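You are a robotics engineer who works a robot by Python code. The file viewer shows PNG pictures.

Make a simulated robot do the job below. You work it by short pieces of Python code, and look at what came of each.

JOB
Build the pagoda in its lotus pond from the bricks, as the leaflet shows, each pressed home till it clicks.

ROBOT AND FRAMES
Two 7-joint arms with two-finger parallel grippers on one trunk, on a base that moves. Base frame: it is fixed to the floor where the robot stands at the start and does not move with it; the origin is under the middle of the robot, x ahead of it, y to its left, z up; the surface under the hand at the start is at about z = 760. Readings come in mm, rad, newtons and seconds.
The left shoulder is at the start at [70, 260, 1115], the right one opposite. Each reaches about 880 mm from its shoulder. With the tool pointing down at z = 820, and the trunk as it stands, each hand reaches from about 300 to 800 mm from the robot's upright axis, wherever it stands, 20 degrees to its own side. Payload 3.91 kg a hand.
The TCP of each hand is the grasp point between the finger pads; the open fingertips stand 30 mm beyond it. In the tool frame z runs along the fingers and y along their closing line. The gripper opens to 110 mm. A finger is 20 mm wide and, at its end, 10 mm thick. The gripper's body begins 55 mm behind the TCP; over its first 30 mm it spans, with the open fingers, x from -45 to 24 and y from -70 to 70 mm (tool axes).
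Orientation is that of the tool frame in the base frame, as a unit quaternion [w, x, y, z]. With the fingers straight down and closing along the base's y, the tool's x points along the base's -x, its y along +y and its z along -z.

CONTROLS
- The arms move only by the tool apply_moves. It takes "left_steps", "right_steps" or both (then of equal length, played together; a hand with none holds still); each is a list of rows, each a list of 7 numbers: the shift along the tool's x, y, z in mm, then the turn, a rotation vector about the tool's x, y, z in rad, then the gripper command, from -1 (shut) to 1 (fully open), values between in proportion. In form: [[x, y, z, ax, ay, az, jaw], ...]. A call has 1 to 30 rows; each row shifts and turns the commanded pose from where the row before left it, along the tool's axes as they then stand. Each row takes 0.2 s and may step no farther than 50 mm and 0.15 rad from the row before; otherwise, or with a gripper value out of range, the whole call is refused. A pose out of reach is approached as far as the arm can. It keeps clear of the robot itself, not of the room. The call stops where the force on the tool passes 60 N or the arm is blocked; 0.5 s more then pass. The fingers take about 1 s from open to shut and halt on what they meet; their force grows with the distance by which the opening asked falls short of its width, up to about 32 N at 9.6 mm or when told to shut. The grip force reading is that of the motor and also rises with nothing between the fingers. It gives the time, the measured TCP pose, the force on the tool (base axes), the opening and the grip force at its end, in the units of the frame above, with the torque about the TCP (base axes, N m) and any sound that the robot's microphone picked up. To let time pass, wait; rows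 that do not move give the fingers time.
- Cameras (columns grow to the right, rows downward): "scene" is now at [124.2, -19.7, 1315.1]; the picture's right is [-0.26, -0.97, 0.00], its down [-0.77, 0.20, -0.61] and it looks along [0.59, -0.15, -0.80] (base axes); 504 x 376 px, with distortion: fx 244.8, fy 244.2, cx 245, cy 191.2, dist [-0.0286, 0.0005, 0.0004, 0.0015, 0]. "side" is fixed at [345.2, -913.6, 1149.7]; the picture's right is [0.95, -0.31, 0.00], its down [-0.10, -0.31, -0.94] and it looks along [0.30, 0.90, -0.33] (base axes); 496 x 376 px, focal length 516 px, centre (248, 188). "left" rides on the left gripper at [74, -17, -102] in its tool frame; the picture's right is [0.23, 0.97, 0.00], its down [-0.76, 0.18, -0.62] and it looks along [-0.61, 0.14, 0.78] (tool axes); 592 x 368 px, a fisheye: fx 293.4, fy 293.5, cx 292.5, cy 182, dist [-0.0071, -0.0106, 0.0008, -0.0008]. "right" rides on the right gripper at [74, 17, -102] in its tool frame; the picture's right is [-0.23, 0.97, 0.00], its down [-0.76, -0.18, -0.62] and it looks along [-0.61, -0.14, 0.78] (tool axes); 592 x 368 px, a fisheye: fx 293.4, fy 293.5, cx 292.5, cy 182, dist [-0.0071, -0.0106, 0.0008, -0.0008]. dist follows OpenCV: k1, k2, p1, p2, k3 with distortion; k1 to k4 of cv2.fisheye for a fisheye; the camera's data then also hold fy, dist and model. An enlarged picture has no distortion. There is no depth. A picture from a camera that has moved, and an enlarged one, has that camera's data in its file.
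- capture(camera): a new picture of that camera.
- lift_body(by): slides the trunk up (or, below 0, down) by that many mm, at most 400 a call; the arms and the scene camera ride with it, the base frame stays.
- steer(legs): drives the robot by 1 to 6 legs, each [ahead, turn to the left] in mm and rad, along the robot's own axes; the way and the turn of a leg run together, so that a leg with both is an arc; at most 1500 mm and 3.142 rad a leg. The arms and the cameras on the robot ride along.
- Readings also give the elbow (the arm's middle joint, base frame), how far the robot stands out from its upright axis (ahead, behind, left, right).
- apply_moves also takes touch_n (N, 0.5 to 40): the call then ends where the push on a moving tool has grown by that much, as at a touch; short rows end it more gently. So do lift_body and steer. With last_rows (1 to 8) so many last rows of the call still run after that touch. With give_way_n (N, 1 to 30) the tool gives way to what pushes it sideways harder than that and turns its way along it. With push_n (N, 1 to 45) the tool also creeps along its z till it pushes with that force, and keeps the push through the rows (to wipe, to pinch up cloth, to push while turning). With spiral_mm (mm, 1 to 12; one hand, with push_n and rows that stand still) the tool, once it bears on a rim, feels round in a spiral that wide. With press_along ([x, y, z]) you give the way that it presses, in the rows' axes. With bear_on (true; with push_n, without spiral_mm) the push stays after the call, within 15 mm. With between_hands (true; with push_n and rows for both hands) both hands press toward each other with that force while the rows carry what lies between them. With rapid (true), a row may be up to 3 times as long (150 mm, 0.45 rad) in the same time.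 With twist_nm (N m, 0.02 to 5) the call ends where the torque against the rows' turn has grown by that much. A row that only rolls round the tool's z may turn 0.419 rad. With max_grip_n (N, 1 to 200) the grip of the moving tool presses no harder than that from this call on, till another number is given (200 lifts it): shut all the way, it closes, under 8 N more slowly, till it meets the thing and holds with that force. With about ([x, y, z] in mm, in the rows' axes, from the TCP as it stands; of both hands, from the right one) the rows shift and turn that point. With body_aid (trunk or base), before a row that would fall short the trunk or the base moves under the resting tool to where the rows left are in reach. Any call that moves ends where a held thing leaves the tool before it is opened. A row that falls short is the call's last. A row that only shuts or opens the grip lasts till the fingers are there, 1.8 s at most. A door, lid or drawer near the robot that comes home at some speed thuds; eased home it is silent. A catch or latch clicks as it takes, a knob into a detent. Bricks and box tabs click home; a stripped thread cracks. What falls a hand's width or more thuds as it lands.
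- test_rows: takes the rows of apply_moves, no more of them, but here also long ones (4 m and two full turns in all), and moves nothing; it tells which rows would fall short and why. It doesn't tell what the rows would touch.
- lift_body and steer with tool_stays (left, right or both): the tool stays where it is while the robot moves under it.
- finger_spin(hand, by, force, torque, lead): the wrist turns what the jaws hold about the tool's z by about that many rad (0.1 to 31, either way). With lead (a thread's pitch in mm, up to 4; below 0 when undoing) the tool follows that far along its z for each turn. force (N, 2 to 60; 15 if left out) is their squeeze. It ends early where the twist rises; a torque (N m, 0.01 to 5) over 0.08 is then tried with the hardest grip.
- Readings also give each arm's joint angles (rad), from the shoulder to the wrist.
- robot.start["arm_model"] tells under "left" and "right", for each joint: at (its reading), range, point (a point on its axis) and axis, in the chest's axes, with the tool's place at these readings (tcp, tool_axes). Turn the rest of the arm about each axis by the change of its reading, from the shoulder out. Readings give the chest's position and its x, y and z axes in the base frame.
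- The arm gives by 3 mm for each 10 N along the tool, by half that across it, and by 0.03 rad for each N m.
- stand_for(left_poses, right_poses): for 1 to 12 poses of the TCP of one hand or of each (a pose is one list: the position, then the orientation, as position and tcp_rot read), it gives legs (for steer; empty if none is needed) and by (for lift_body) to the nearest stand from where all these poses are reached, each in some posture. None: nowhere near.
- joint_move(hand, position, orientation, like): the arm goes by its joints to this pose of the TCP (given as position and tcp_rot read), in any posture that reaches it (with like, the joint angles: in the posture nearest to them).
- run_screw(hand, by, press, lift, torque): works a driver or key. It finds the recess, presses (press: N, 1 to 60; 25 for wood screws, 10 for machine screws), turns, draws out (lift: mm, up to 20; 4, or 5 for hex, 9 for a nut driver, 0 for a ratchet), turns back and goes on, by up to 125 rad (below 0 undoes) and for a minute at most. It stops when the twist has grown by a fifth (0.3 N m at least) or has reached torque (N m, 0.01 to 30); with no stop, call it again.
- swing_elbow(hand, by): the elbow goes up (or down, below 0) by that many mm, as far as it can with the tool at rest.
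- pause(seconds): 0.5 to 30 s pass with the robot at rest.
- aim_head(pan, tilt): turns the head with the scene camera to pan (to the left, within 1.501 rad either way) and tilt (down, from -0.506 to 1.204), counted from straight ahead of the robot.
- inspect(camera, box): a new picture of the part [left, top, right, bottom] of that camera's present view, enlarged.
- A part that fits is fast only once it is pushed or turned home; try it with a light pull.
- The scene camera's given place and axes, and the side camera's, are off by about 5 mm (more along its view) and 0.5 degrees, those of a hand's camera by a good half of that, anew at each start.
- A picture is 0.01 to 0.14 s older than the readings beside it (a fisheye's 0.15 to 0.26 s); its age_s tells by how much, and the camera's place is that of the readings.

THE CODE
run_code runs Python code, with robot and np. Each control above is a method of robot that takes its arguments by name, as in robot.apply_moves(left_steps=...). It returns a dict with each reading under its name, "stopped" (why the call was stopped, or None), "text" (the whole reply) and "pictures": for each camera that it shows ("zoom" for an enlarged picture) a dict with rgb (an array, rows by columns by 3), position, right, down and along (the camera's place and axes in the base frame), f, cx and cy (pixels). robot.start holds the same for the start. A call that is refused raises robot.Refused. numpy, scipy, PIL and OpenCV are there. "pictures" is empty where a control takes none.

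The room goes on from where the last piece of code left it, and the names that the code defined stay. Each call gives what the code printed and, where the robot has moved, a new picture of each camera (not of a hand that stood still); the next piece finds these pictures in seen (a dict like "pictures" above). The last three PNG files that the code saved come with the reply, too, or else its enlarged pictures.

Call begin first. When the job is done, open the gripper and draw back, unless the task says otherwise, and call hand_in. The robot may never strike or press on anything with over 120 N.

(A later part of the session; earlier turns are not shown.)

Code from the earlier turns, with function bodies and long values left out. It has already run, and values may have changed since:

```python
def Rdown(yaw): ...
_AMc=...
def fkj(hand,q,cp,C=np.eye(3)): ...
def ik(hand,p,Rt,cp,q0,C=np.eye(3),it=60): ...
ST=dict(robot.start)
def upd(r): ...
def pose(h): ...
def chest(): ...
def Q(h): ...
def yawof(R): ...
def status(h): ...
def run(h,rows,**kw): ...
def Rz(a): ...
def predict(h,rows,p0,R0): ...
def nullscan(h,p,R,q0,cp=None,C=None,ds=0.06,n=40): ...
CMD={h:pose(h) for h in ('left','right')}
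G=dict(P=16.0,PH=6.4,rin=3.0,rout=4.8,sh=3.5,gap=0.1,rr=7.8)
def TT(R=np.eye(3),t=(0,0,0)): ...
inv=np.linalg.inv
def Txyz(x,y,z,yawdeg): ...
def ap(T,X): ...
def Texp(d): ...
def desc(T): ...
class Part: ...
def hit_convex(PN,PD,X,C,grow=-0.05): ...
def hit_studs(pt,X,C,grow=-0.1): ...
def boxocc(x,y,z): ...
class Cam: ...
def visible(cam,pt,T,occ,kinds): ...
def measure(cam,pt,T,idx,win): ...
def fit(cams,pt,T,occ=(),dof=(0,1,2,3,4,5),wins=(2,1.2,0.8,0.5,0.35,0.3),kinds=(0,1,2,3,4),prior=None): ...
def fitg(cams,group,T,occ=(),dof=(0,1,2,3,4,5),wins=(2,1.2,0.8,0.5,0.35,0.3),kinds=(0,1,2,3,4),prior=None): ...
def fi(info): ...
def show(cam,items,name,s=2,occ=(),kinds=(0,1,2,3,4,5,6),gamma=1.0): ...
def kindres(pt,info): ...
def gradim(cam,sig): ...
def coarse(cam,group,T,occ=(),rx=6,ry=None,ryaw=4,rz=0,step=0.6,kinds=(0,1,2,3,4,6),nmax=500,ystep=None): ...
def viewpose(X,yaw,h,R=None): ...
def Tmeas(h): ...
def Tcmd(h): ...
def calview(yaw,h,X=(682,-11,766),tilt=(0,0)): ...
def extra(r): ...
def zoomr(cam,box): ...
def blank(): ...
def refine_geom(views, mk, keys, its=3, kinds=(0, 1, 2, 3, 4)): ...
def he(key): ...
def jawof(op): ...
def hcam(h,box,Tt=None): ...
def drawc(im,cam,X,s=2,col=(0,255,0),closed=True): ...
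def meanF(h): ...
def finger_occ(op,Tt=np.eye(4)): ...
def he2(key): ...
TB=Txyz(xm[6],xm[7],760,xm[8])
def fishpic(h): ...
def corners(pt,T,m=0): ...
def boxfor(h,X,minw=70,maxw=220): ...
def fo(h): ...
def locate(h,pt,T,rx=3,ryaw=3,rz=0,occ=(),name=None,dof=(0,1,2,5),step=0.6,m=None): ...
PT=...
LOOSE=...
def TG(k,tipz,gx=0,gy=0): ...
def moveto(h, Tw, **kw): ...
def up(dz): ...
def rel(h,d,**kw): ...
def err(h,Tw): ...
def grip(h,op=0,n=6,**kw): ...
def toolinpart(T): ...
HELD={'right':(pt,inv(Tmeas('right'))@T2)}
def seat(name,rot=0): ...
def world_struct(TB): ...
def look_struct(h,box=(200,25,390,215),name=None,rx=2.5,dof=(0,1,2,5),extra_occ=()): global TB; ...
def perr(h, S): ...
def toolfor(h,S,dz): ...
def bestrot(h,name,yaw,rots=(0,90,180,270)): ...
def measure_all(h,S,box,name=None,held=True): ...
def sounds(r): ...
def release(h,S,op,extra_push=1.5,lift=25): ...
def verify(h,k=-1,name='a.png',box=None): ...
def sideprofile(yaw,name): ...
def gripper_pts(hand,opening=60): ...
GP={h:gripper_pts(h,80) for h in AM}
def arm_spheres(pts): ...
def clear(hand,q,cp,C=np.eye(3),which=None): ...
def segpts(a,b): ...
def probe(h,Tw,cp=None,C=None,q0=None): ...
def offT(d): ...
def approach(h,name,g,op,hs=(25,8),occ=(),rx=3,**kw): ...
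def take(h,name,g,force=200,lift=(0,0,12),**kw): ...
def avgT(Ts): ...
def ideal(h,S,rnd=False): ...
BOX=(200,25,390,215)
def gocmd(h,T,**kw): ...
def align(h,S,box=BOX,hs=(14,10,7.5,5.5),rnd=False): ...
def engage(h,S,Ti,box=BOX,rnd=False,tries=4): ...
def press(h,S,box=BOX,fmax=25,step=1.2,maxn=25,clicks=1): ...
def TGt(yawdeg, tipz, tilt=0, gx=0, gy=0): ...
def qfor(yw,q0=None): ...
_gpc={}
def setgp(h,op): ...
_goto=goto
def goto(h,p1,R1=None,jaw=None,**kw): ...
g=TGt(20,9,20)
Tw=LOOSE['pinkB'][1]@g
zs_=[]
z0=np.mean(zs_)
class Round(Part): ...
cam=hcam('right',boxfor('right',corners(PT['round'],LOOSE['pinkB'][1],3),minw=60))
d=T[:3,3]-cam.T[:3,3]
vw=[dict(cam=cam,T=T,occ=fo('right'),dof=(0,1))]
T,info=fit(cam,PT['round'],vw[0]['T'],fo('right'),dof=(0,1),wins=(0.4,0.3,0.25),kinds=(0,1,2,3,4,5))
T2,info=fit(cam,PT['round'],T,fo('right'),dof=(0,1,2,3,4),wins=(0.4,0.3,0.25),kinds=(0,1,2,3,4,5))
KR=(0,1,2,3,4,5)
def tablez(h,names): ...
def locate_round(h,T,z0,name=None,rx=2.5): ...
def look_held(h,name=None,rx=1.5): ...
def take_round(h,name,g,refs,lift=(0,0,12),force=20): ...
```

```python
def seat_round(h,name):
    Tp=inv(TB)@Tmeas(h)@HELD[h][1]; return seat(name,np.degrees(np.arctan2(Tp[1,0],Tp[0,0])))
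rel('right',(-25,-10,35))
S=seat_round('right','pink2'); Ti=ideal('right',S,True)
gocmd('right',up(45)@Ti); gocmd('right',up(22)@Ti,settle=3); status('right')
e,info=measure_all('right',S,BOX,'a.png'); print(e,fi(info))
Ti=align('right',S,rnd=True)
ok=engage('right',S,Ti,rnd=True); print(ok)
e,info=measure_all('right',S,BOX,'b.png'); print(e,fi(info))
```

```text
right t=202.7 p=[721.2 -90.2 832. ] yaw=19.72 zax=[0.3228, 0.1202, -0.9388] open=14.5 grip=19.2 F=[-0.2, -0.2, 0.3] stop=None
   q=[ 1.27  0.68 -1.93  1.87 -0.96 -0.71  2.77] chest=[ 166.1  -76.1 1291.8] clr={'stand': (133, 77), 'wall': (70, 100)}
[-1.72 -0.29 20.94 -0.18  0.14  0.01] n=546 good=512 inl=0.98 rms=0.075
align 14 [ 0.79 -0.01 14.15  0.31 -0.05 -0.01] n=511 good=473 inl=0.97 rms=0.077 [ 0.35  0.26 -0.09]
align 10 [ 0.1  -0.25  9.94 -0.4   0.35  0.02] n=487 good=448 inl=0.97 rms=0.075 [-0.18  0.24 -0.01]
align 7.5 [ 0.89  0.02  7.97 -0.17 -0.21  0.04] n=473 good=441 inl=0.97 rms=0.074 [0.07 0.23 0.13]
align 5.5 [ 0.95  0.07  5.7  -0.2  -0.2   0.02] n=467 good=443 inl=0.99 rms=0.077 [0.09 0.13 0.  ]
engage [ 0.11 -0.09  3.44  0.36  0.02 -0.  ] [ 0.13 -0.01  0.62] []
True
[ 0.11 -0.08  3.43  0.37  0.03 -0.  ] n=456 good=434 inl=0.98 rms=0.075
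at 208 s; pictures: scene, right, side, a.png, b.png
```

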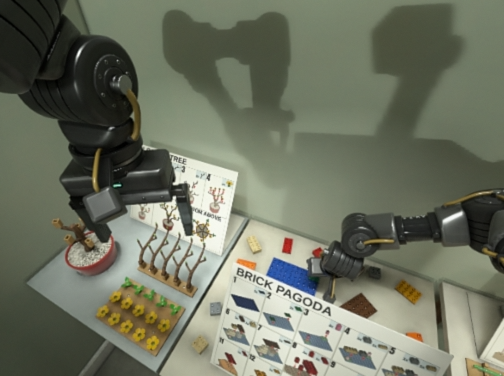

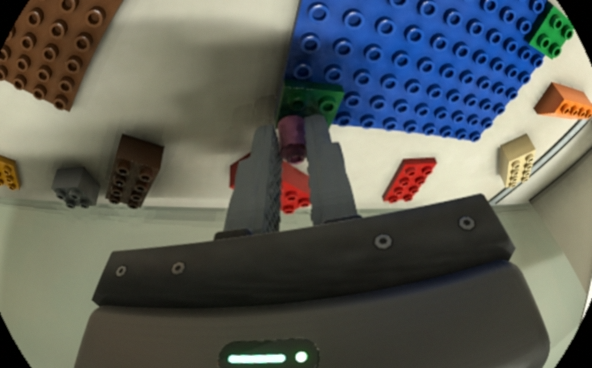

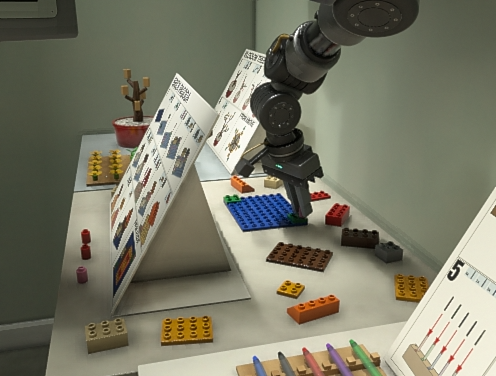

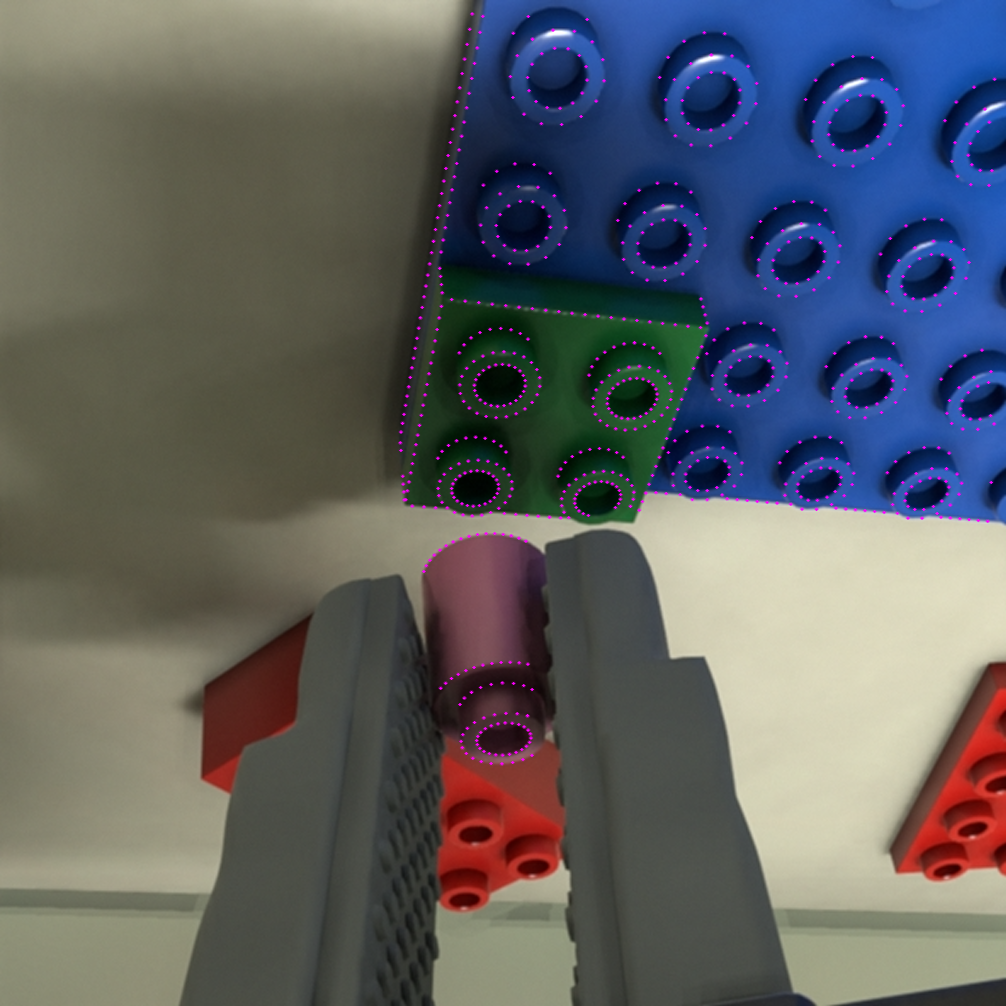

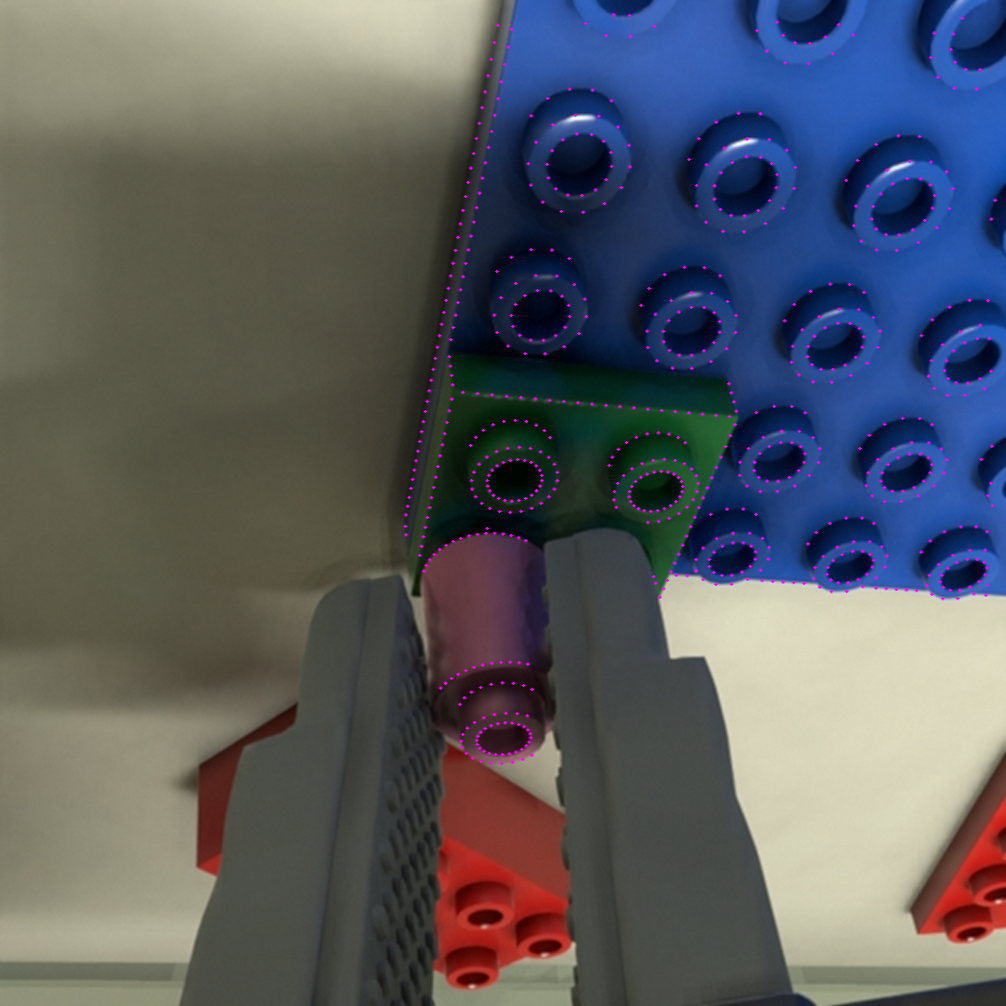

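```python
hd=press('right',S,fmax=12,step=1.0)
if any('click' in x for x in hd):
    release('right',S,26); verify('right'); del LOOSE['pinkB']
    for n in ['red24','brown24','greyR','brown46']:
        k,T=LOOSE[n]; T,info=locate('right',PT[k],T,rx=12,ryaw=12); print(n,desc(T),fi(info))
        if info['inl']>0.85: LOOSE[n]=(k,T)
```

```text
0 F [ 0.24 -0.03  2.37] tq [0.05, 0.0, 0.04] e [ 0.13 -0.1   2.97  0.36  0.02  0.  ] Hz 38.4 []
1 F [ 0.24 -0.14  3.  ] tq [-0.04, -0.02, -0.03] e [ 0.11 -0.04  1.73  0.31 -0.09  0.17] Hz 38.4 []
2 F [ 0.13 -0.43  3.17] tq [0.05, 0.01, 0.01] e [ 0.12 -0.06  1.71  0.26 -0.09  0.17] Hz 38.4 []
3 F [0.33 0.22 3.16] tq [0.03, -0.04, 0.03] e [ 0.16 -0.07  0.13  0.3  -0.14  0.18] Hz 38.4 ['heard: click']
extra [ 0.65 -0.22  6.01] []
unload [ 0.27 -0.13  3.36] []
unload [-0.46  0.26  0.77] []
opening 25.3 grip 0.0 F [0.07 0.01 0.24] []
verify: struct xyz=[681.51, -11.67, 758.82] yaw=-93.04 zax=[0.0, 0.0, 1.0] n=374 good=358 inl=0.99 rms=0.061 | part off [ 3.57  0.65 -2.9 ] [0. 0. 0.] n=66 good=52 inl=0.81 rms=0.092
red24 xyz=[804.42, -89.38, 759.85] yaw=-42.69 zax=[0.0, 0.0, 1.0] n=208 good=69 inl=1.00 rms=0.083
brown24 xyz=[793.32, -197.32, 758.4] yaw=-29.89 zax=[0.0, 0.0, 1.0] n=432 good=368 inl=0.97 rms=0.080
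greyR xyz=[811.43, -258.98, 758.44] yaw=3.76 zax=[0.0, 0.0, 1.0] n=273 good=196 inl=0.90 rms=0.097
brown46 xyz=[671.41, -215.43, 758.96] yaw=-40.25 zax=[0.0, 0.0, 1.0] n=1082 good=847 inl=0.80 rms=0.094
at 219 s; pictures: scene, right, side, a.png
```

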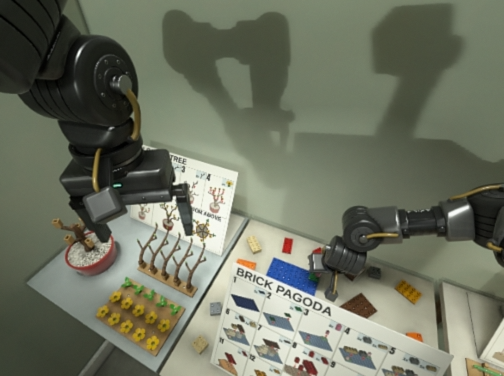

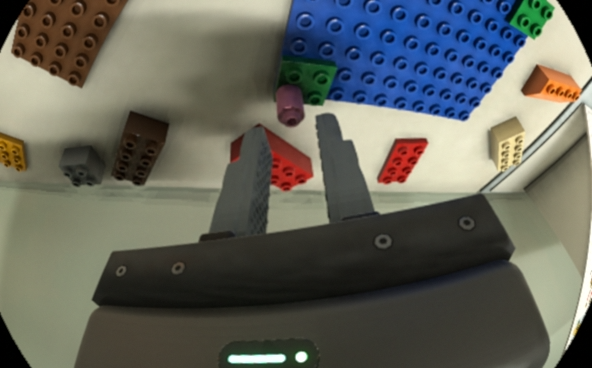

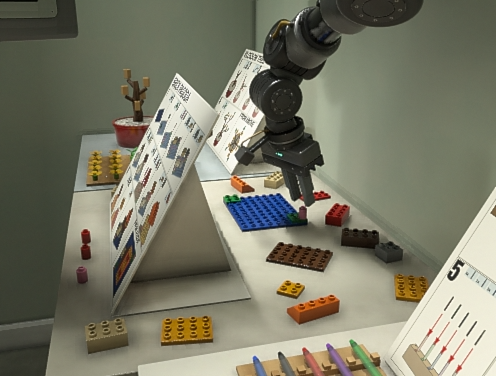

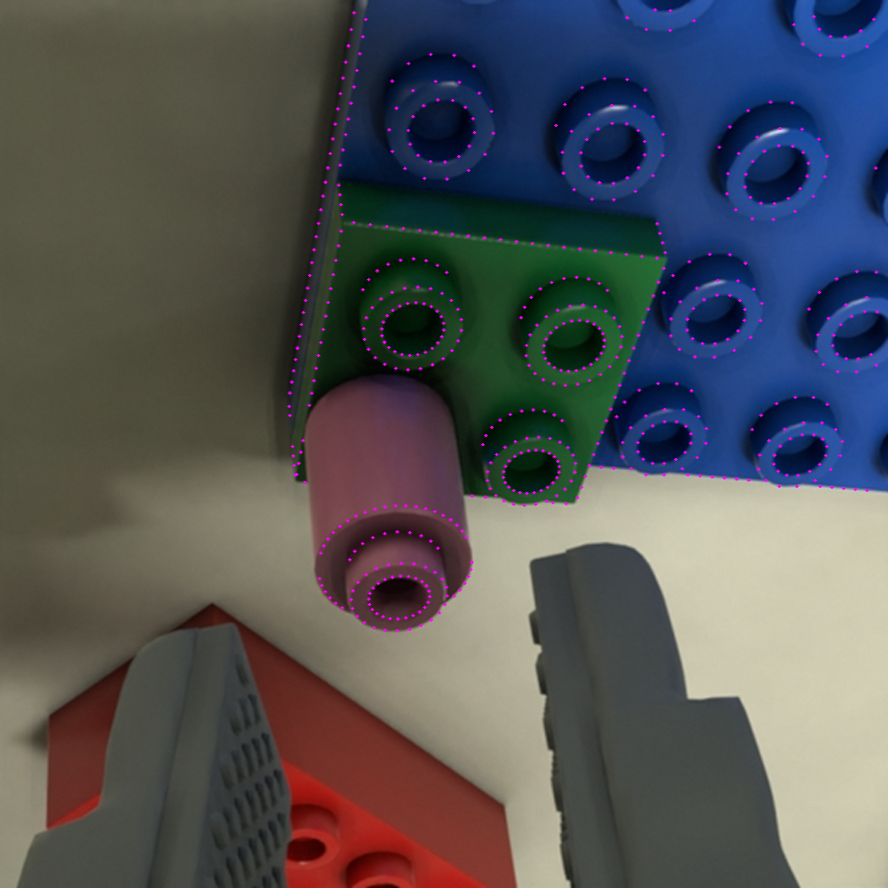

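```python
goto('right',(700,-110,880),Rdown(np.radians(90))); status('right')
def simpath(h,way,cp,C,q0,step=25):
    q=q0.copy(); out=[]
    for (p0,y0),(p1,y1) in zip(way[:-1],way[1:]):
        p0,p1=np.array(p0,float),np.array(p1,float); n=int(max(np.linalg.norm(p1-p0)/step,abs(y1-y0)/8))+1; w={}; okk=True; mm=9
        for t in np.linspace(0,1,n+1)[1:]:
            q,ok=ik(h,p0+t*(p1-p0),Rdown(np.radians(y0+t*(y1-y0))),cp,q,C); okk&=ok; rg=_AMc[h][5]; mm=min(mm,np.minimum(q-rg[:,0],rg[:,1]-q).min())
            for k,v in clear(h,q,cp,C).items(): w[k]=min(w.get(k,999),*v)
        print('  ',p1,y1,okk,'margin',round(mm,2),q,'elbow',fkj(h,q,cp,C)[0][3].round(),{k:v for k,v in w.items() if v<50})
    return q
way=[((700,-110,880),90),((640,-400,870),90),((340,-400,860),90),((310,-330,850),90),((310,-200,840),90),((325,-188,797),90),((335,-43,797),90)]
for hd,cz in [(28,1420),(10,1400),(0,1380),(-10,1350)]:
    print(hd,cz); simpath('right',way,np.array([166,-76,cz]),Rz(np.radians(hd)),Q('right'))
```

```text
right t=221.3 p=[ 698.9 -111.4  880.4] yaw=89.84 zax=[-0.0057, 0.0, -1.0] open=25.3 grip=0.0 F=[0.0, 0.8, -0.2] stop=None
   q=[ 1.49  0.67 -2.02  1.87 -1.11 -0.2   1.66] chest=[ 166.   -74.4 1292.5] clr={'wall': (57, 100)}
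28 1420
   [ 640. -400.  870.] 90 True margin 0.32 [ 1.11  1.24 -2.24  1.78 -0.48 -0.34  0.89] elbow [ 622. -524. 1337.] {}
   [ 340. -400.  860.] 90 True margin 0.17 [ 0.32  1.07 -2.4   2.12  0.74 -0.94  0.25] elbow [ 537. -538. 1222.] {'leaf': 49}
   [ 310. -330.  850.] 90 True margin 0.19 [ 0.23  0.86 -2.32  2.13  0.93 -1.14  0.09] elbow [ 513. -494. 1158.] {}
   [ 310. -200.  840.] 90 True margin 0.27 [ 0.01  0.68 -1.67  2.1   0.33 -1.41  0.23] elbow [ 451. -463. 1107.] {}
   [ 325. -188.  797.] 90 True margin 0.49 [-0.25  0.6  -1.23  1.95  0.18 -1.3   0.03] elbow [ 375. -473. 1098.] {'leaf': 23}
   [335. -43. 797.] 90 True margin 0.53 [-0.12  0.25 -1.15  1.75  0.1  -1.47 -0.02] elbow [ 352. -347. 1048.] {'leaf': 23}
10 1400
   [ 640. -400.  870.] 90 True margin 0.36 [ 1.29  0.86 -2.21  1.67 -0.73 -0.25  0.93] elbow [ 573. -544. 1310.] {}
   [ 340. -400.  860.] 90 True margin 0.23 [ 0.77  1.07 -2.34  2.23 -0.12 -1.01  0.62] elbow [ 459. -615. 1241.] {'leaf': 49}
   [ 310. -330.  850.] 90 True margin 0.23 [ 0.72  0.79 -2.32  2.24 -0.35 -1.21  1.01] elbow [ 492. -539. 1174.] {}
   [ 310. -200.  840.] 90 True margin 0.01 [ 0.73  0.18 -2.17  2.09 -1.45 -1.08  2.3 ] elbow [ 521. -320. 1107.] {'leaf': 8}
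   [ 325. -188.  797.] 90 True margin 0.19 [ 0.69  0.27 -2.11  1.92 -1.11 -1.06  1.81] elbow [ 513. -355. 1103.] {'leaf': 14}
   [335. -43. 797.] 90 True margin 0.18 [ 0.68 -0.08 -1.98  1.59 -1.28 -0.89  1.9 ] elbow [ 494. -224. 1102.] {'leaf': -4}
0 1380
   [ 640. -400.  870.] 90 True margin 0.38 [ 1.36  0.64 -2.19  1.57 -0.83 -0.17  0.92] elbow [ 544. -542. 1296.] {}
   [ 340. -400.  860.] 90 True margin 0.22 [ 1.01  0.91 -2.34  2.27 -0.59 -0.96  0.96] elbow [ 435. -622. 1230.] {'leaf': 49}
   [ 310. -330.  850.] 90 True margin 0.16 [ 0.96  0.53 -2.4   2.28 -0.87 -1.12  1.56] elbow [ 499. -509. 1168.] {}
   [ 310. -200.  840.] 90 True margin 0.13 [ 0.95 -0.03 -2.38  2.14 -1.27 -0.93  2.29] elbow [ 530. -303. 1142.] {'leaf': 42}
   [ 325. -188.  797.] 90 True margin 0.21 [ 0.9   0.04 -2.35  1.95 -1.07 -0.9   1.95] elbow [ 520. -330. 1128.] {'leaf': 23}
   [335. -43. 797.] 90 True margin 0.12 [ 0.86 -0.28 -2.21  1.61 -1.19 -0.69  1.98] elbow [ 494. -209. 1133.] {'leaf': 23}
-10 1350
   [ 640. -400.  870.] 90 True margin 0.15 [ 1.42  0.42 -2.16  1.46 -0.92 -0.07  0.89] elbow [ 512. -533. 1280.] {}
   [ 340. -400.  860.] 90 True margin 0.2 [ 1.2   0.72 -2.33  2.31 -0.88 -0.85  1.22] elbow [ 417. -620. 1221.] {'leaf': 49}
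   [ 310. -330.  850.] 90 True margin 0.16 [ 1.12  0.34 -2.41  2.34 -1.07 -0.98  1.75] elbow [ 483. -506. 1171.] {}
   [ 310. -200.  840.] 90 True margin 0.14 [ 1.07 -0.15 -2.37  2.18 -1.27 -0.81  2.24] elbow [ 513. -322. 1153.] {}
   [ 325. -188.  797.] 90 True margin 0.21 [ 1.01 -0.09 -2.35  2.   -1.13 -0.8   1.95] elbow [ 500. -344. 1132.] {'leaf': 23}
   [335. -43. 797.] 90 True margin 0.01 [ 0.92 -0.39 -2.22  1.63 -1.25 -0.62  1.95] elbow [ 474. -225. 1129.] {'leaf': 23}
at 221 s; pictures: scene, right, side
```

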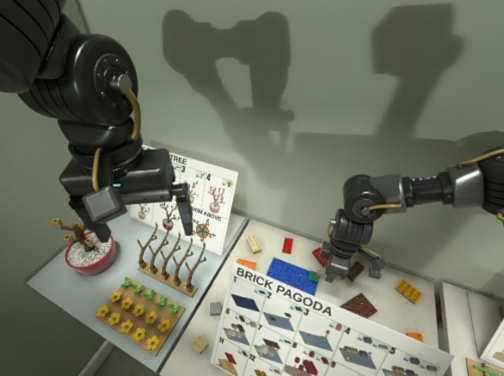

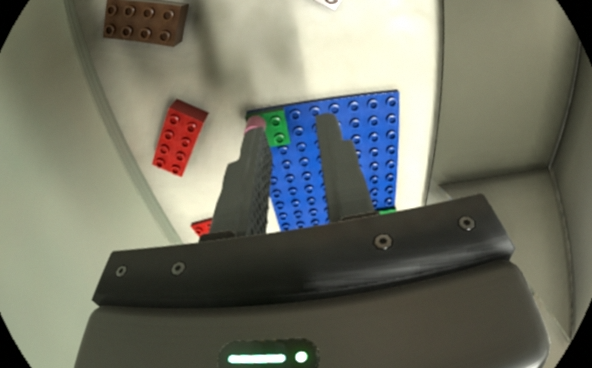

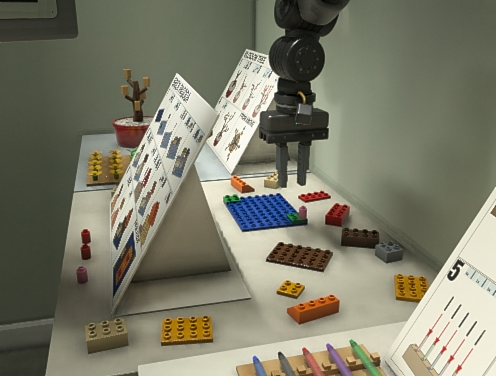

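```python
qs=np.array(robot.start['right_joint angles']); qs[6]-=1.57
way=[((555,-302,1100),90),((330,-250,1100),90),((310,-200,850),90),((325,-188,797),90),((335,-43,797),90),((310,-43,850),90),((310,-400,850),90),((520,-385,850),90),((560,-372,797),90)]
for cz in [1200,1280]:
    print(cz); simpath('right',way,np.array([0,0,cz]),np.eye(3),qs)
cp,C=chest()
for n,T in [('greyL',LOOSE['greyL'][1]),('tan22',Txyz(420,165,760,-20))]:
    for k in range(4):
        for tl in [0,15,-15]:
            Tw=T@TGt(90*k,8,tl); yw=yawof(Tw[:3,:3])%360
            ok,q,c=probe('right',Tw,cp,C,qfor(yw)); 
            if ok and min([min(v) for v in c.values()]+[99])>14: print(n,k,round(yw),tl,q,c)
```

```text
1200
   [ 330. -250. 1100.] 90 False margin 0.01 [ 2.77  0.45 -2.56  2.5  -0.64  0.47  1.73] elbow [ 220. -409. 1516.] {'leaf': 39}
   [ 310. -200.  850.] 90 False margin 0.01 [ 1.87  0.17 -2.56  2.47 -0.68 -0.43  1.93] elbow [ 436. -308. 1287.] {}
   [ 325. -188.  797.] 90 True margin 0.01 [ 1.73  0.17 -2.56  2.31 -0.68 -0.45  1.85] elbow [ 445. -306. 1233.] {'leaf': 23}
   [335. -43. 797.] 90 True margin 0.04 [ 1.73 -0.19 -2.37  2.07 -0.75 -0.22  2.1 ] elbow [ 436. -167. 1235.] {'leaf': 23}
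   [310. -43. 850.] 90 True margin 0.2 [ 1.85 -0.2  -2.28  2.23 -0.79 -0.2   2.25] elbow [ 427. -160. 1283.] {'leaf': 37}
   [ 310. -400.  850.] 90 True margin 0.01 [ 1.95  1.09 -2.56  2.38 -0.98 -0.32  1.11] elbow [ 256. -588. 1247.] {}
   [ 520. -385.  850.] 90 True margin 0.03 [ 1.84  0.72 -2.41  1.69 -0.89  0.13  0.93] elbow [ 364. -494. 1257.] {'leaf': 31}
   [ 560. -372.  797.] 90 True margin 0.16 [ 1.68  0.59 -2.4   1.44 -0.81  0.18  0.88] elbow [ 395. -455. 1214.] {'leaf': 21}
1280
   [ 330. -250. 1100.] 90 False margin 0.01 [ 2.65  0.19 -2.56  2.5  -0.27  0.15  1.67] elbow [ 268. -314. 1599.] {'leaf': 39}
   [ 310. -200.  850.] 90 False margin 0.01 [ 1.62  0.21 -2.55  2.29 -0.71 -0.53  1.8 ] elbow [ 444. -324. 1274.] {}
   [ 325. -188.  797.] 90 True margin 0.01 [ 1.5   0.2  -2.55  2.11 -0.67 -0.51  1.69] elbow [ 441. -318. 1229.] {'leaf': 23}
   [335. -43. 797.] 90 True margin 0.04 [ 1.48 -0.15 -2.39  1.88 -0.81 -0.31  1.94] elbow [ 437. -183. 1223.] {'leaf': 23}
   [310. -43. 850.] 90 True margin 0.19 [ 1.58 -0.17 -2.32  2.07 -0.88 -0.32  2.12] elbow [ 439. -173. 1264.] {'leaf': 37}
   [ 310. -400.  850.] 90 True margin 0.01 [ 1.67  1.03 -2.56  2.21 -0.76 -0.44  0.97] elbow [ 282. -575. 1276.] {}
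   [ 520. -385.  850.] 90 True margin 0.03 [ 1.65  0.67 -2.42  1.55 -0.77  0.07  0.89] elbow [ 380. -479. 1281.] {'leaf': 31}
   [ 560. -372.  797.] 90 True margin 0.15 [ 1.5   0.53 -2.41  1.26 -0.7   0.17  0.84] elbow [ 404. -434. 1232.] {'leaf': 21}
greyL 0 28 -15 [ 1.23 -0.27 -1.99  0.91 -1.21  0.17  2.79] {'leaf': (34, 22), 'branches': (53, 34)}
greyL 2 208 15 [ 1.24 -0.28 -2.03  0.93 -1.18  0.2  -0.32] {'leaf': (34, 48), 'branches': (53, 15)}
at 221 s; pictures: none, as the robot has not moved
```

```python
def drive(legs,**kw):
    r=upd(robot.steer(legs=[[float(a),float(b)] for a,b in legs],**kw)); print('drive',r['stopped'],r['robot x, y, heading'],extra(r))
    for h in CMD: CMD[h]=pose(h)
    if r['stopped']: raise RuntimeError('drive stopped')
    return r
def lift(by,**kw):
    r=upd(robot.lift_body(by=float(by),**kw)); print('lift',r['stopped'],r['chest position'],extra(r))
    for h in CMD: CMD[h]=pose(h)
def heading(): return ST['robot x, y, heading'][2]
goto('right',(680,-120,1000)); goto('right',(680,-130,1120)); status('right')
drive([[0,np.radians(5)-heading()]]); drive([[-170,0]]); status('right'); status('left')
```

```text
right t=224.3 p=[ 677.7 -132.5 1119.1] yaw=89.76 zax=[-0.0042, -0.0014, -1.0] open=25.3 grip=0.1 F=[-0.2, 0.2, 0.2] stop=None
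   q=[ 2.13  0.75 -2.03  2.23 -1.28  0.29  1.91] chest=[ 165.9  -76.4 1294. ] clr={}
drive None [161.9, -74.3, 0.079] []
drive None [-5.3, -88.0, 0.084] []
right t=228.5 p=[ 447.3 -340.1 1118.2] yaw=67.16 zax=[-0.0044, -0.0005, -1.0] open=25.3 grip=0.2 F=[0.2, 0.6, 0.5] stop=None
   q=[ 2.13  0.75 -2.03  2.23 -1.28  0.29  1.91] chest=[  -3.9  -89.7 1293.7] clr={'leaf': (199, 79)}
left t=228.5 p=[ 355.1   54.9 1243.4] yaw=4.70 zax=[-0.002, -0.0001, -1.0] open=110.0 grip=0.1 F=[-0.8, 0.6, 1.5] stop=None
   q=[ 2.16  0.35 -1.46  2.22 -1.46  0.62 -2.77] chest=[  -3.9  -89.7 1293.7] clr={}
at 228 s; pictures: scene, right, left, side
```

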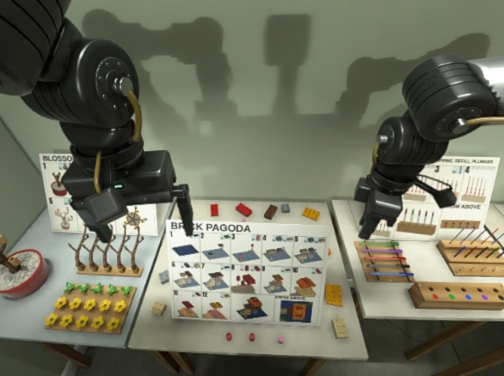

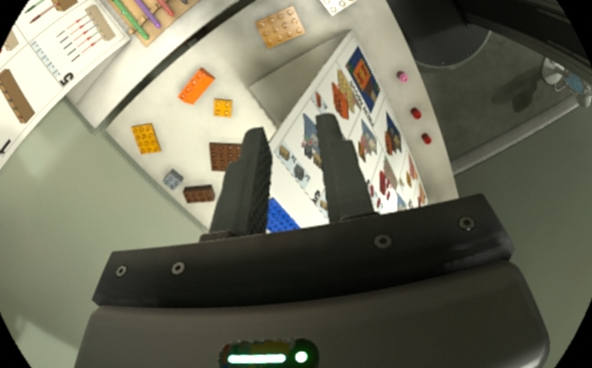

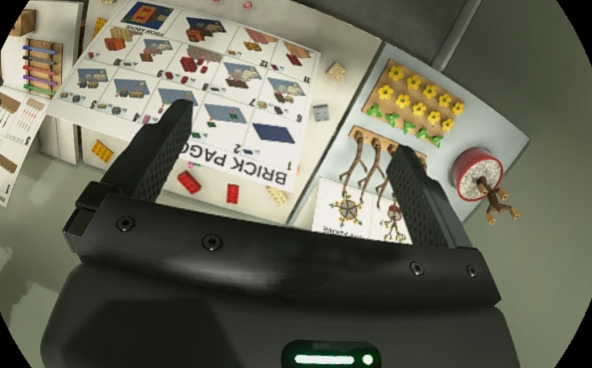

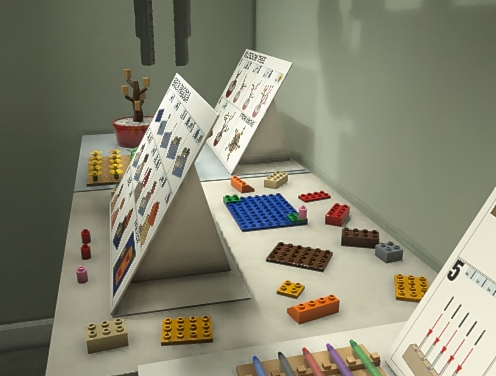

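```python
goto('right',(440,-400,1100),87,jaw=jawof(60)); goto('right',(400,-410,950)); status('right')
goto('right',(345,-400,865),settle=2); status('right')
T,info=locate('right',PT['b32'],LOOSE['tan23'][1],rx=12,ryaw=12); print('tan23',desc(T),fi(info)); LOOSE['tan23']=('b32',T)
goto('right',(305,-380,855),jaw=jawof(28)); goto('right',(315,-215,845),settle=2); status('right')
T,info=locate('right',PT['round'],LOOSE['pinkF'][1],rx=12,name='a.png'); print('pinkF',desc(T),fi(info)); LOOSE['pinkF']=('round',T)
```

```text
right t=231.5 p=[ 397.5 -409.4  950.8] yaw=87.00 zax=[-0.0028, 0.0029, -1.0] open=59.6 grip=0.0 F=[-0.1, 0.2, -0.4] stop=None
   q=[ 1.71  0.96 -2.14  2.25 -1.15 -0.22  1.35] chest=[  -4.7  -89.5 1299. ] clr={}
right t=232.7 p=[ 342.5 -399.6  866. ] yaw=86.92 zax=[0.0001, 0.0028, -1.0] open=59.6 grip=0.0 F=[-0.8, 0.5, -0.1] stop=None
   q=[ 1.43  0.94 -2.14  2.27 -1.06 -0.48  1.36] chest=[  -6.2  -88.8 1289.8] clr={}
tan23 xyz=[354.67, -346.51, 759.78] yaw=1.64 zax=[0.0, 0.0, 1.0] n=347 good=326 inl=0.99 rms=0.059
right t=235.8 p=[ 314.2 -215.7  847.5] yaw=86.92 zax=[0.0001, 0.0028, -1.0] open=27.8 grip=0.1 F=[0.9, 0.4, -0.9] stop=None
   q=[ 1.34  0.29 -2.1   2.22 -1.2  -0.53  2.02] chest=[  -6.1  -89.  1290.2] clr={'leaf': (120, 50)}
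pinkF xyz=[331.84, -181.24, 760.3] yaw=0.00 zax=[0.0, 0.0, 1.0] n=77 good=69 inl=0.93 rms=0.078
at 236 s; pictures: scene, right, side, a.png
```

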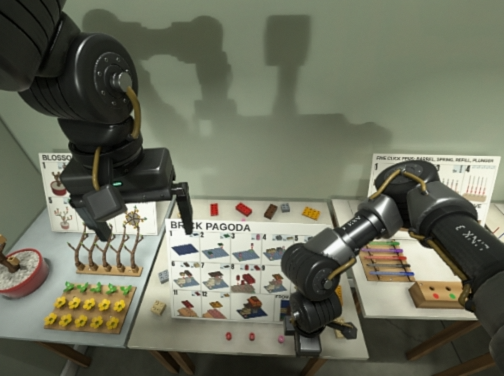

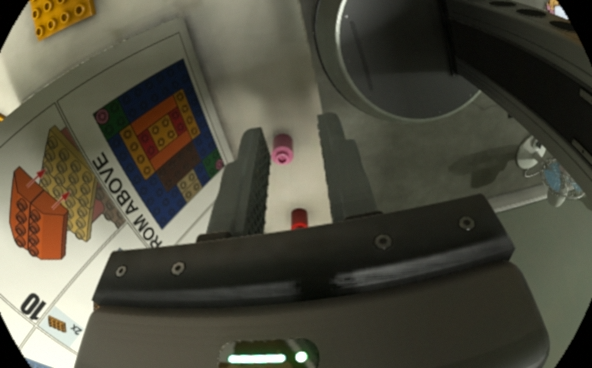

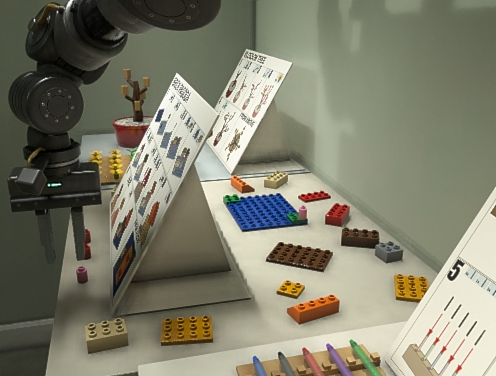

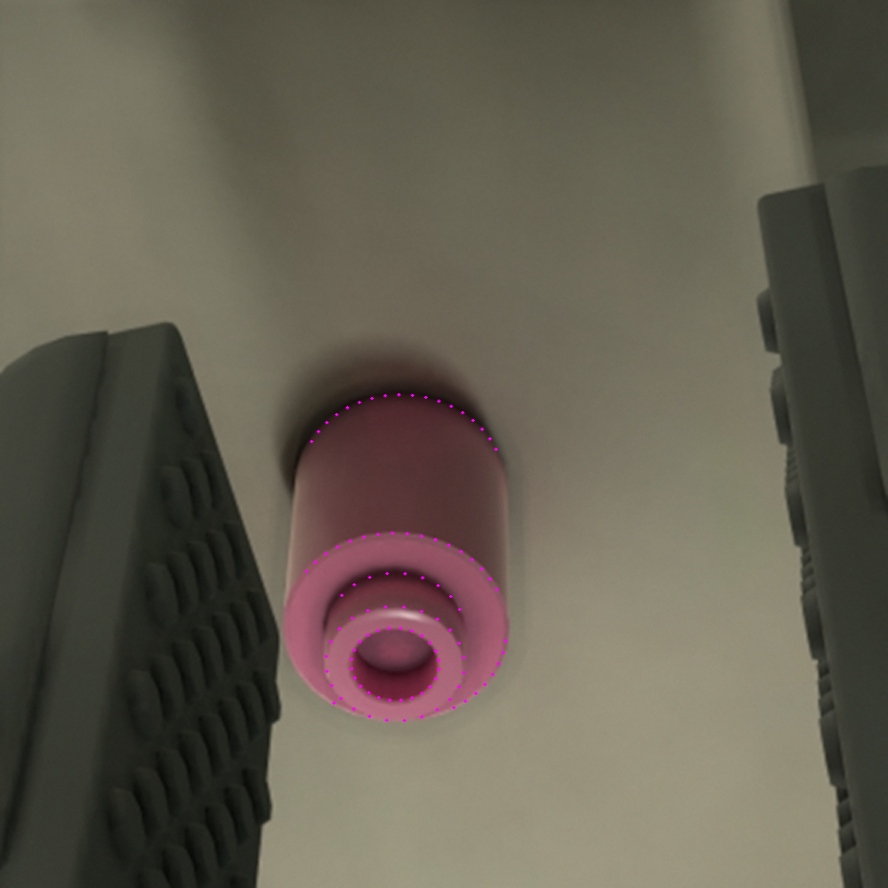

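```python
def approach_round(h,name,g,op=28,hs=(22,8),refs=None):
    T=LOOSE[name][1]
    for i,dz in enumerate(hs):
        moveto(h,offT(dz)@T@g,jaw=jawof(op),settle=3,step=15)
        T,info=locate_round(h,T,tablez(h,refs) if refs else 760,name='a.png',rx=4 if i==0 else 2.5); LOOSE[name]=('round',T); print('err',err(h,offT(dz)@T@g))
        if info['inl']<0.7 or info['ng']<30: raise RuntimeError('poor fit')
def set_down(h,name,x,y,op,yaw=None,up_after=30):
    pt,H=HELD[h]; Tp=Tmeas(h)@H
    if yaw is None: yaw=np.degrees(np.arctan2(Tp[1,0],Tp[0,0]))
    Tw=Txyz(x,y,760,yaw)@inv(H)
    moveto(h,up(12)@Tw,settle=2); moveto(h,up(2.5)@Tw,settle=3,step=4)
    for i in range(8):
        if meanF(h)[2]>1.2: break
        rel(h,(0,0,-1.0),settle=4)
    print('set down F',meanF(h),(Tmeas(h)@H)[:3,3])
    LOOSE[name]=(LOOSE[name][0],Txyz(*(Tmeas(h)@H)[:2,3],760,yaw))
    grip(h,op,n=6); HELD[h]=None; rel(h,(0,0,up_after),step=8,settle=2)
goto('right',(322,-135,845),settle=2)
T,info=locate('right',PT['round'],Txyz(341,-100,760,0),rx=12,name='b.png'); print('redB',desc(T),fi(info)); LOOSE['redB']=('round',T)
g=TGt(87,6.5); approach_round('right','redB',g); take_round('right','redB',g,None,lift=(0,0,15))
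```

```text
redB xyz=[340.28, -104.02, 760.31] yaw=0.00 zax=[0.0, 0.0, 1.0] n=68 good=52 inl=0.90 rms=0.088
round xyz=[339.74, -103.66, 760.0] yaw=0.00 zax=[0.0, 0.0, 1.0] n=106 good=95 inl=0.90 rms=0.086 free z 760.16
err [ 0.04  1.94 -1.4  -0.16  0.    0.08]
round xyz=[339.2, -102.93, 760.0] yaw=0.00 zax=[0.0, 0.0, 1.0] n=104 good=98 inl=0.96 rms=0.088 free z 759.64
err [-0.1  -0.93  1.2   0.32 -0.17  0.08]
F [ 0.03  0.17 -0.25]
opening 14.5 grip 18.4 F [ 0.07 -0.11  0.31] []
round xyz=[340.39, -103.7, 760.0] yaw=0.00 zax=[0.0, 0.0, 1.0] n=80 good=75 inl=0.96 rms=0.082 free z 759.66
after xyz=[-0.29, -0.4, 37.0] yaw=-93.08 zax=[0.0057, 0.0027, -1.0]
held xyz=[-0.21, -0.43, 37.0] yaw=-93.08 zax=[0.0018, 0.0055, -1.0] xyz=[338.86, -104.57, 775.7] yaw=0.00 zax=[-0.004, 0.0028, 1.0] n=80 good=78 inl=0.97 rms=0.078 14.5
right t=244.3 p=[ 338.5 -104.9  812.7] yaw=86.92 zax=[0.0057, 0.0027, -1.0] open=14.5 grip=18.5 F=[0.0, 0.1, -0.7] stop=None
   q=[ 1.27  0.03 -2.05  1.85 -1.18 -0.42  1.94] chest=[  -4.1  -89.9 1291.3] clr={'leaf': (83, 27)}
at 244 s; pictures: scene, right, side, b.png, a.png
```

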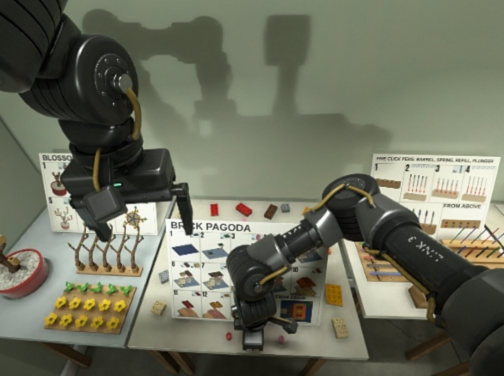

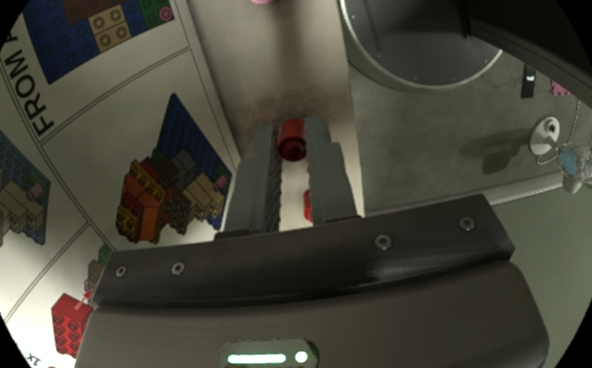

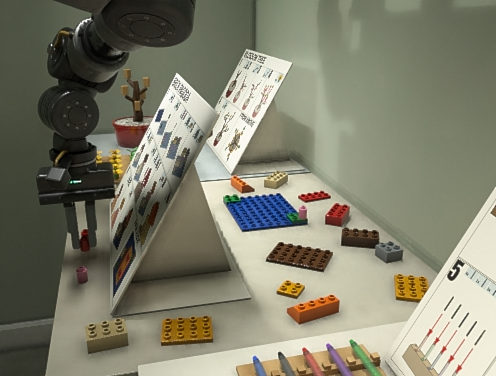

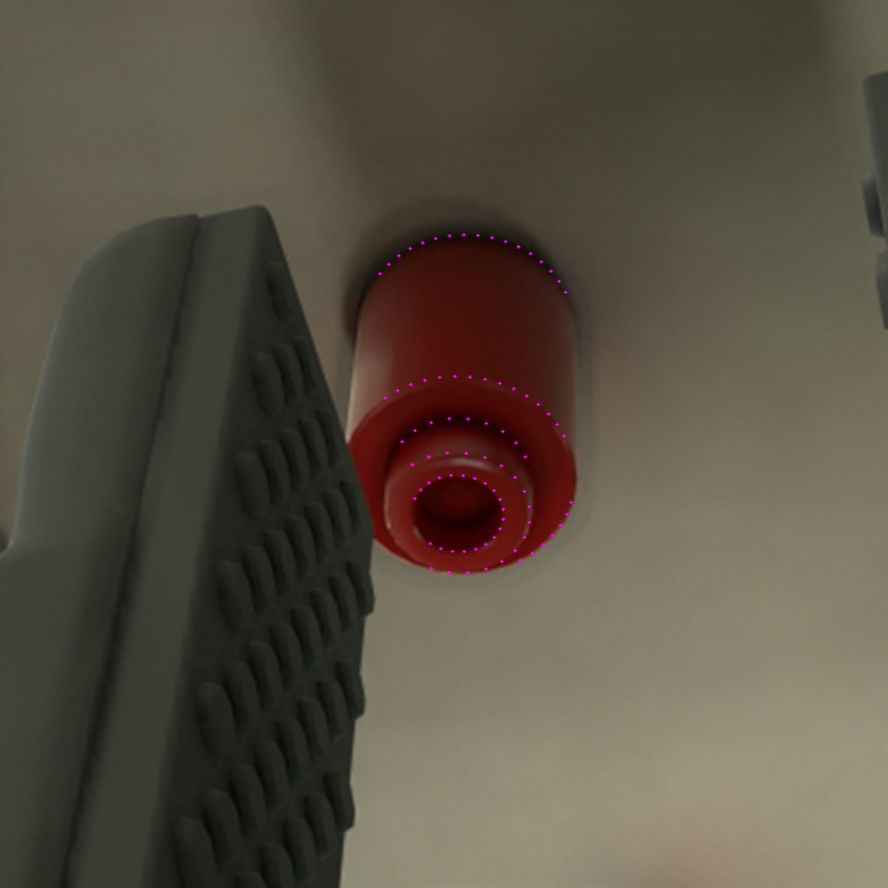

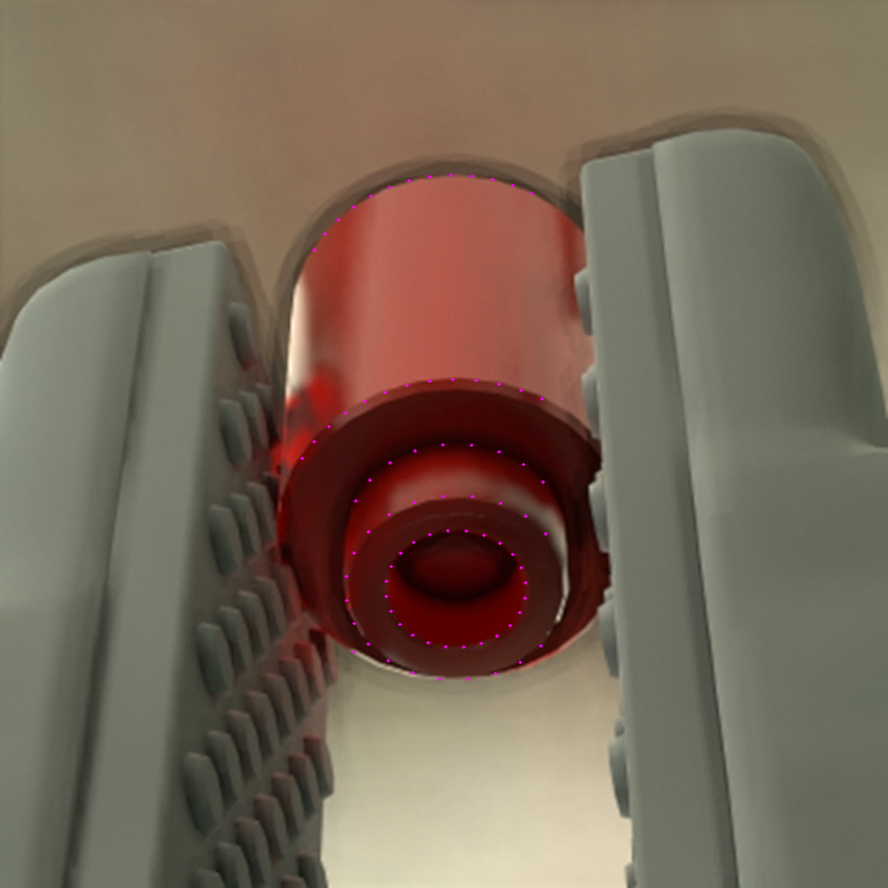

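```python
def to_side():
    p=CMD['right'][0]; goto('right',(322,p[1],850)); goto('right',(322,-395,850),step=40); goto('right',(530,-395,850),step=40,settle=2)
def to_front(y):
    p=CMD['right'][0]; goto('right',(p[0],-395,850)); goto('right',(322,-395,850),step=40); goto('right',(322,y,848),step=40,settle=2)
to_side(); status('right')
for n in ['slopeR','yel22','yelF']:
    k,T=LOOSE[n]; T,info=locate('right',PT[k],T,rx=12,ryaw=12); print(n,desc(T),fi(info))
    if info['inl']>0.85 and info['ng']>100: LOOSE[n]=(k,T)
assert LOOSE['slopeR'][1][0,3]>620
set_down('right','redB',558,-382,26); status('right')
T,info=locate_round('right',LOOSE['redB'][1],760,name='a.png'); LOOSE['redB']=('round',T)
```

```text
right t=249.3 p=[ 529.4 -395.4  851.4] yaw=86.92 zax=[0.0057, 0.0027, -1.0] open=14.5 grip=18.8 F=[0.4, -0.1, 0.3] stop=None
   q=[ 1.47  0.71 -2.1   1.59 -0.98 -0.09  1.  ] chest=[  -5.5  -90.2 1295. ] clr={'leaf': (43, 55)}
slopeR xyz=[623.22, -366.64, 760.28] yaw=-81.43 zax=[0.0, 0.0, 1.0] n=277 good=275 inl=1.00 rms=0.058
yel22 xyz=[616.07, -307.09, 760.15] yaw=45.11 zax=[0.0, 0.0, 1.0] n=85 good=82 inl=0.98 rms=0.057
yelF xyz=[452.6, -358.5, 760.16] yaw=-11.67 zax=[0.0, 0.0, 1.0] n=620 good=580 inl=0.95 rms=0.053
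set down F [0.64 0.19 2.38] [ 559.8  -381.41  759.8 ]
opening 25.7 grip 0.1 F [0.16 0.03 0.63] []
right t=258.9 p=[ 558.8 -383.1  827.3] yaw=86.92 zax=[0.0015, 0.0042, -1.0] open=25.7 grip=0.0 F=[0.6, -0.4, 0.1] stop=None
   q=[ 1.41  0.62 -2.07  1.4  -0.96 -0.03  0.94] chest=[  -5.3  -89.5 1294.9] clr={'leaf': (39, 65)}
round xyz=[559.58, -381.07, 760.0] yaw=0.00 zax=[0.0, 0.0, 1.0] n=106 good=89 inl=0.92 rms=0.103 free z 761.88
at 259 s; pictures: scene, right, side, a.png
```

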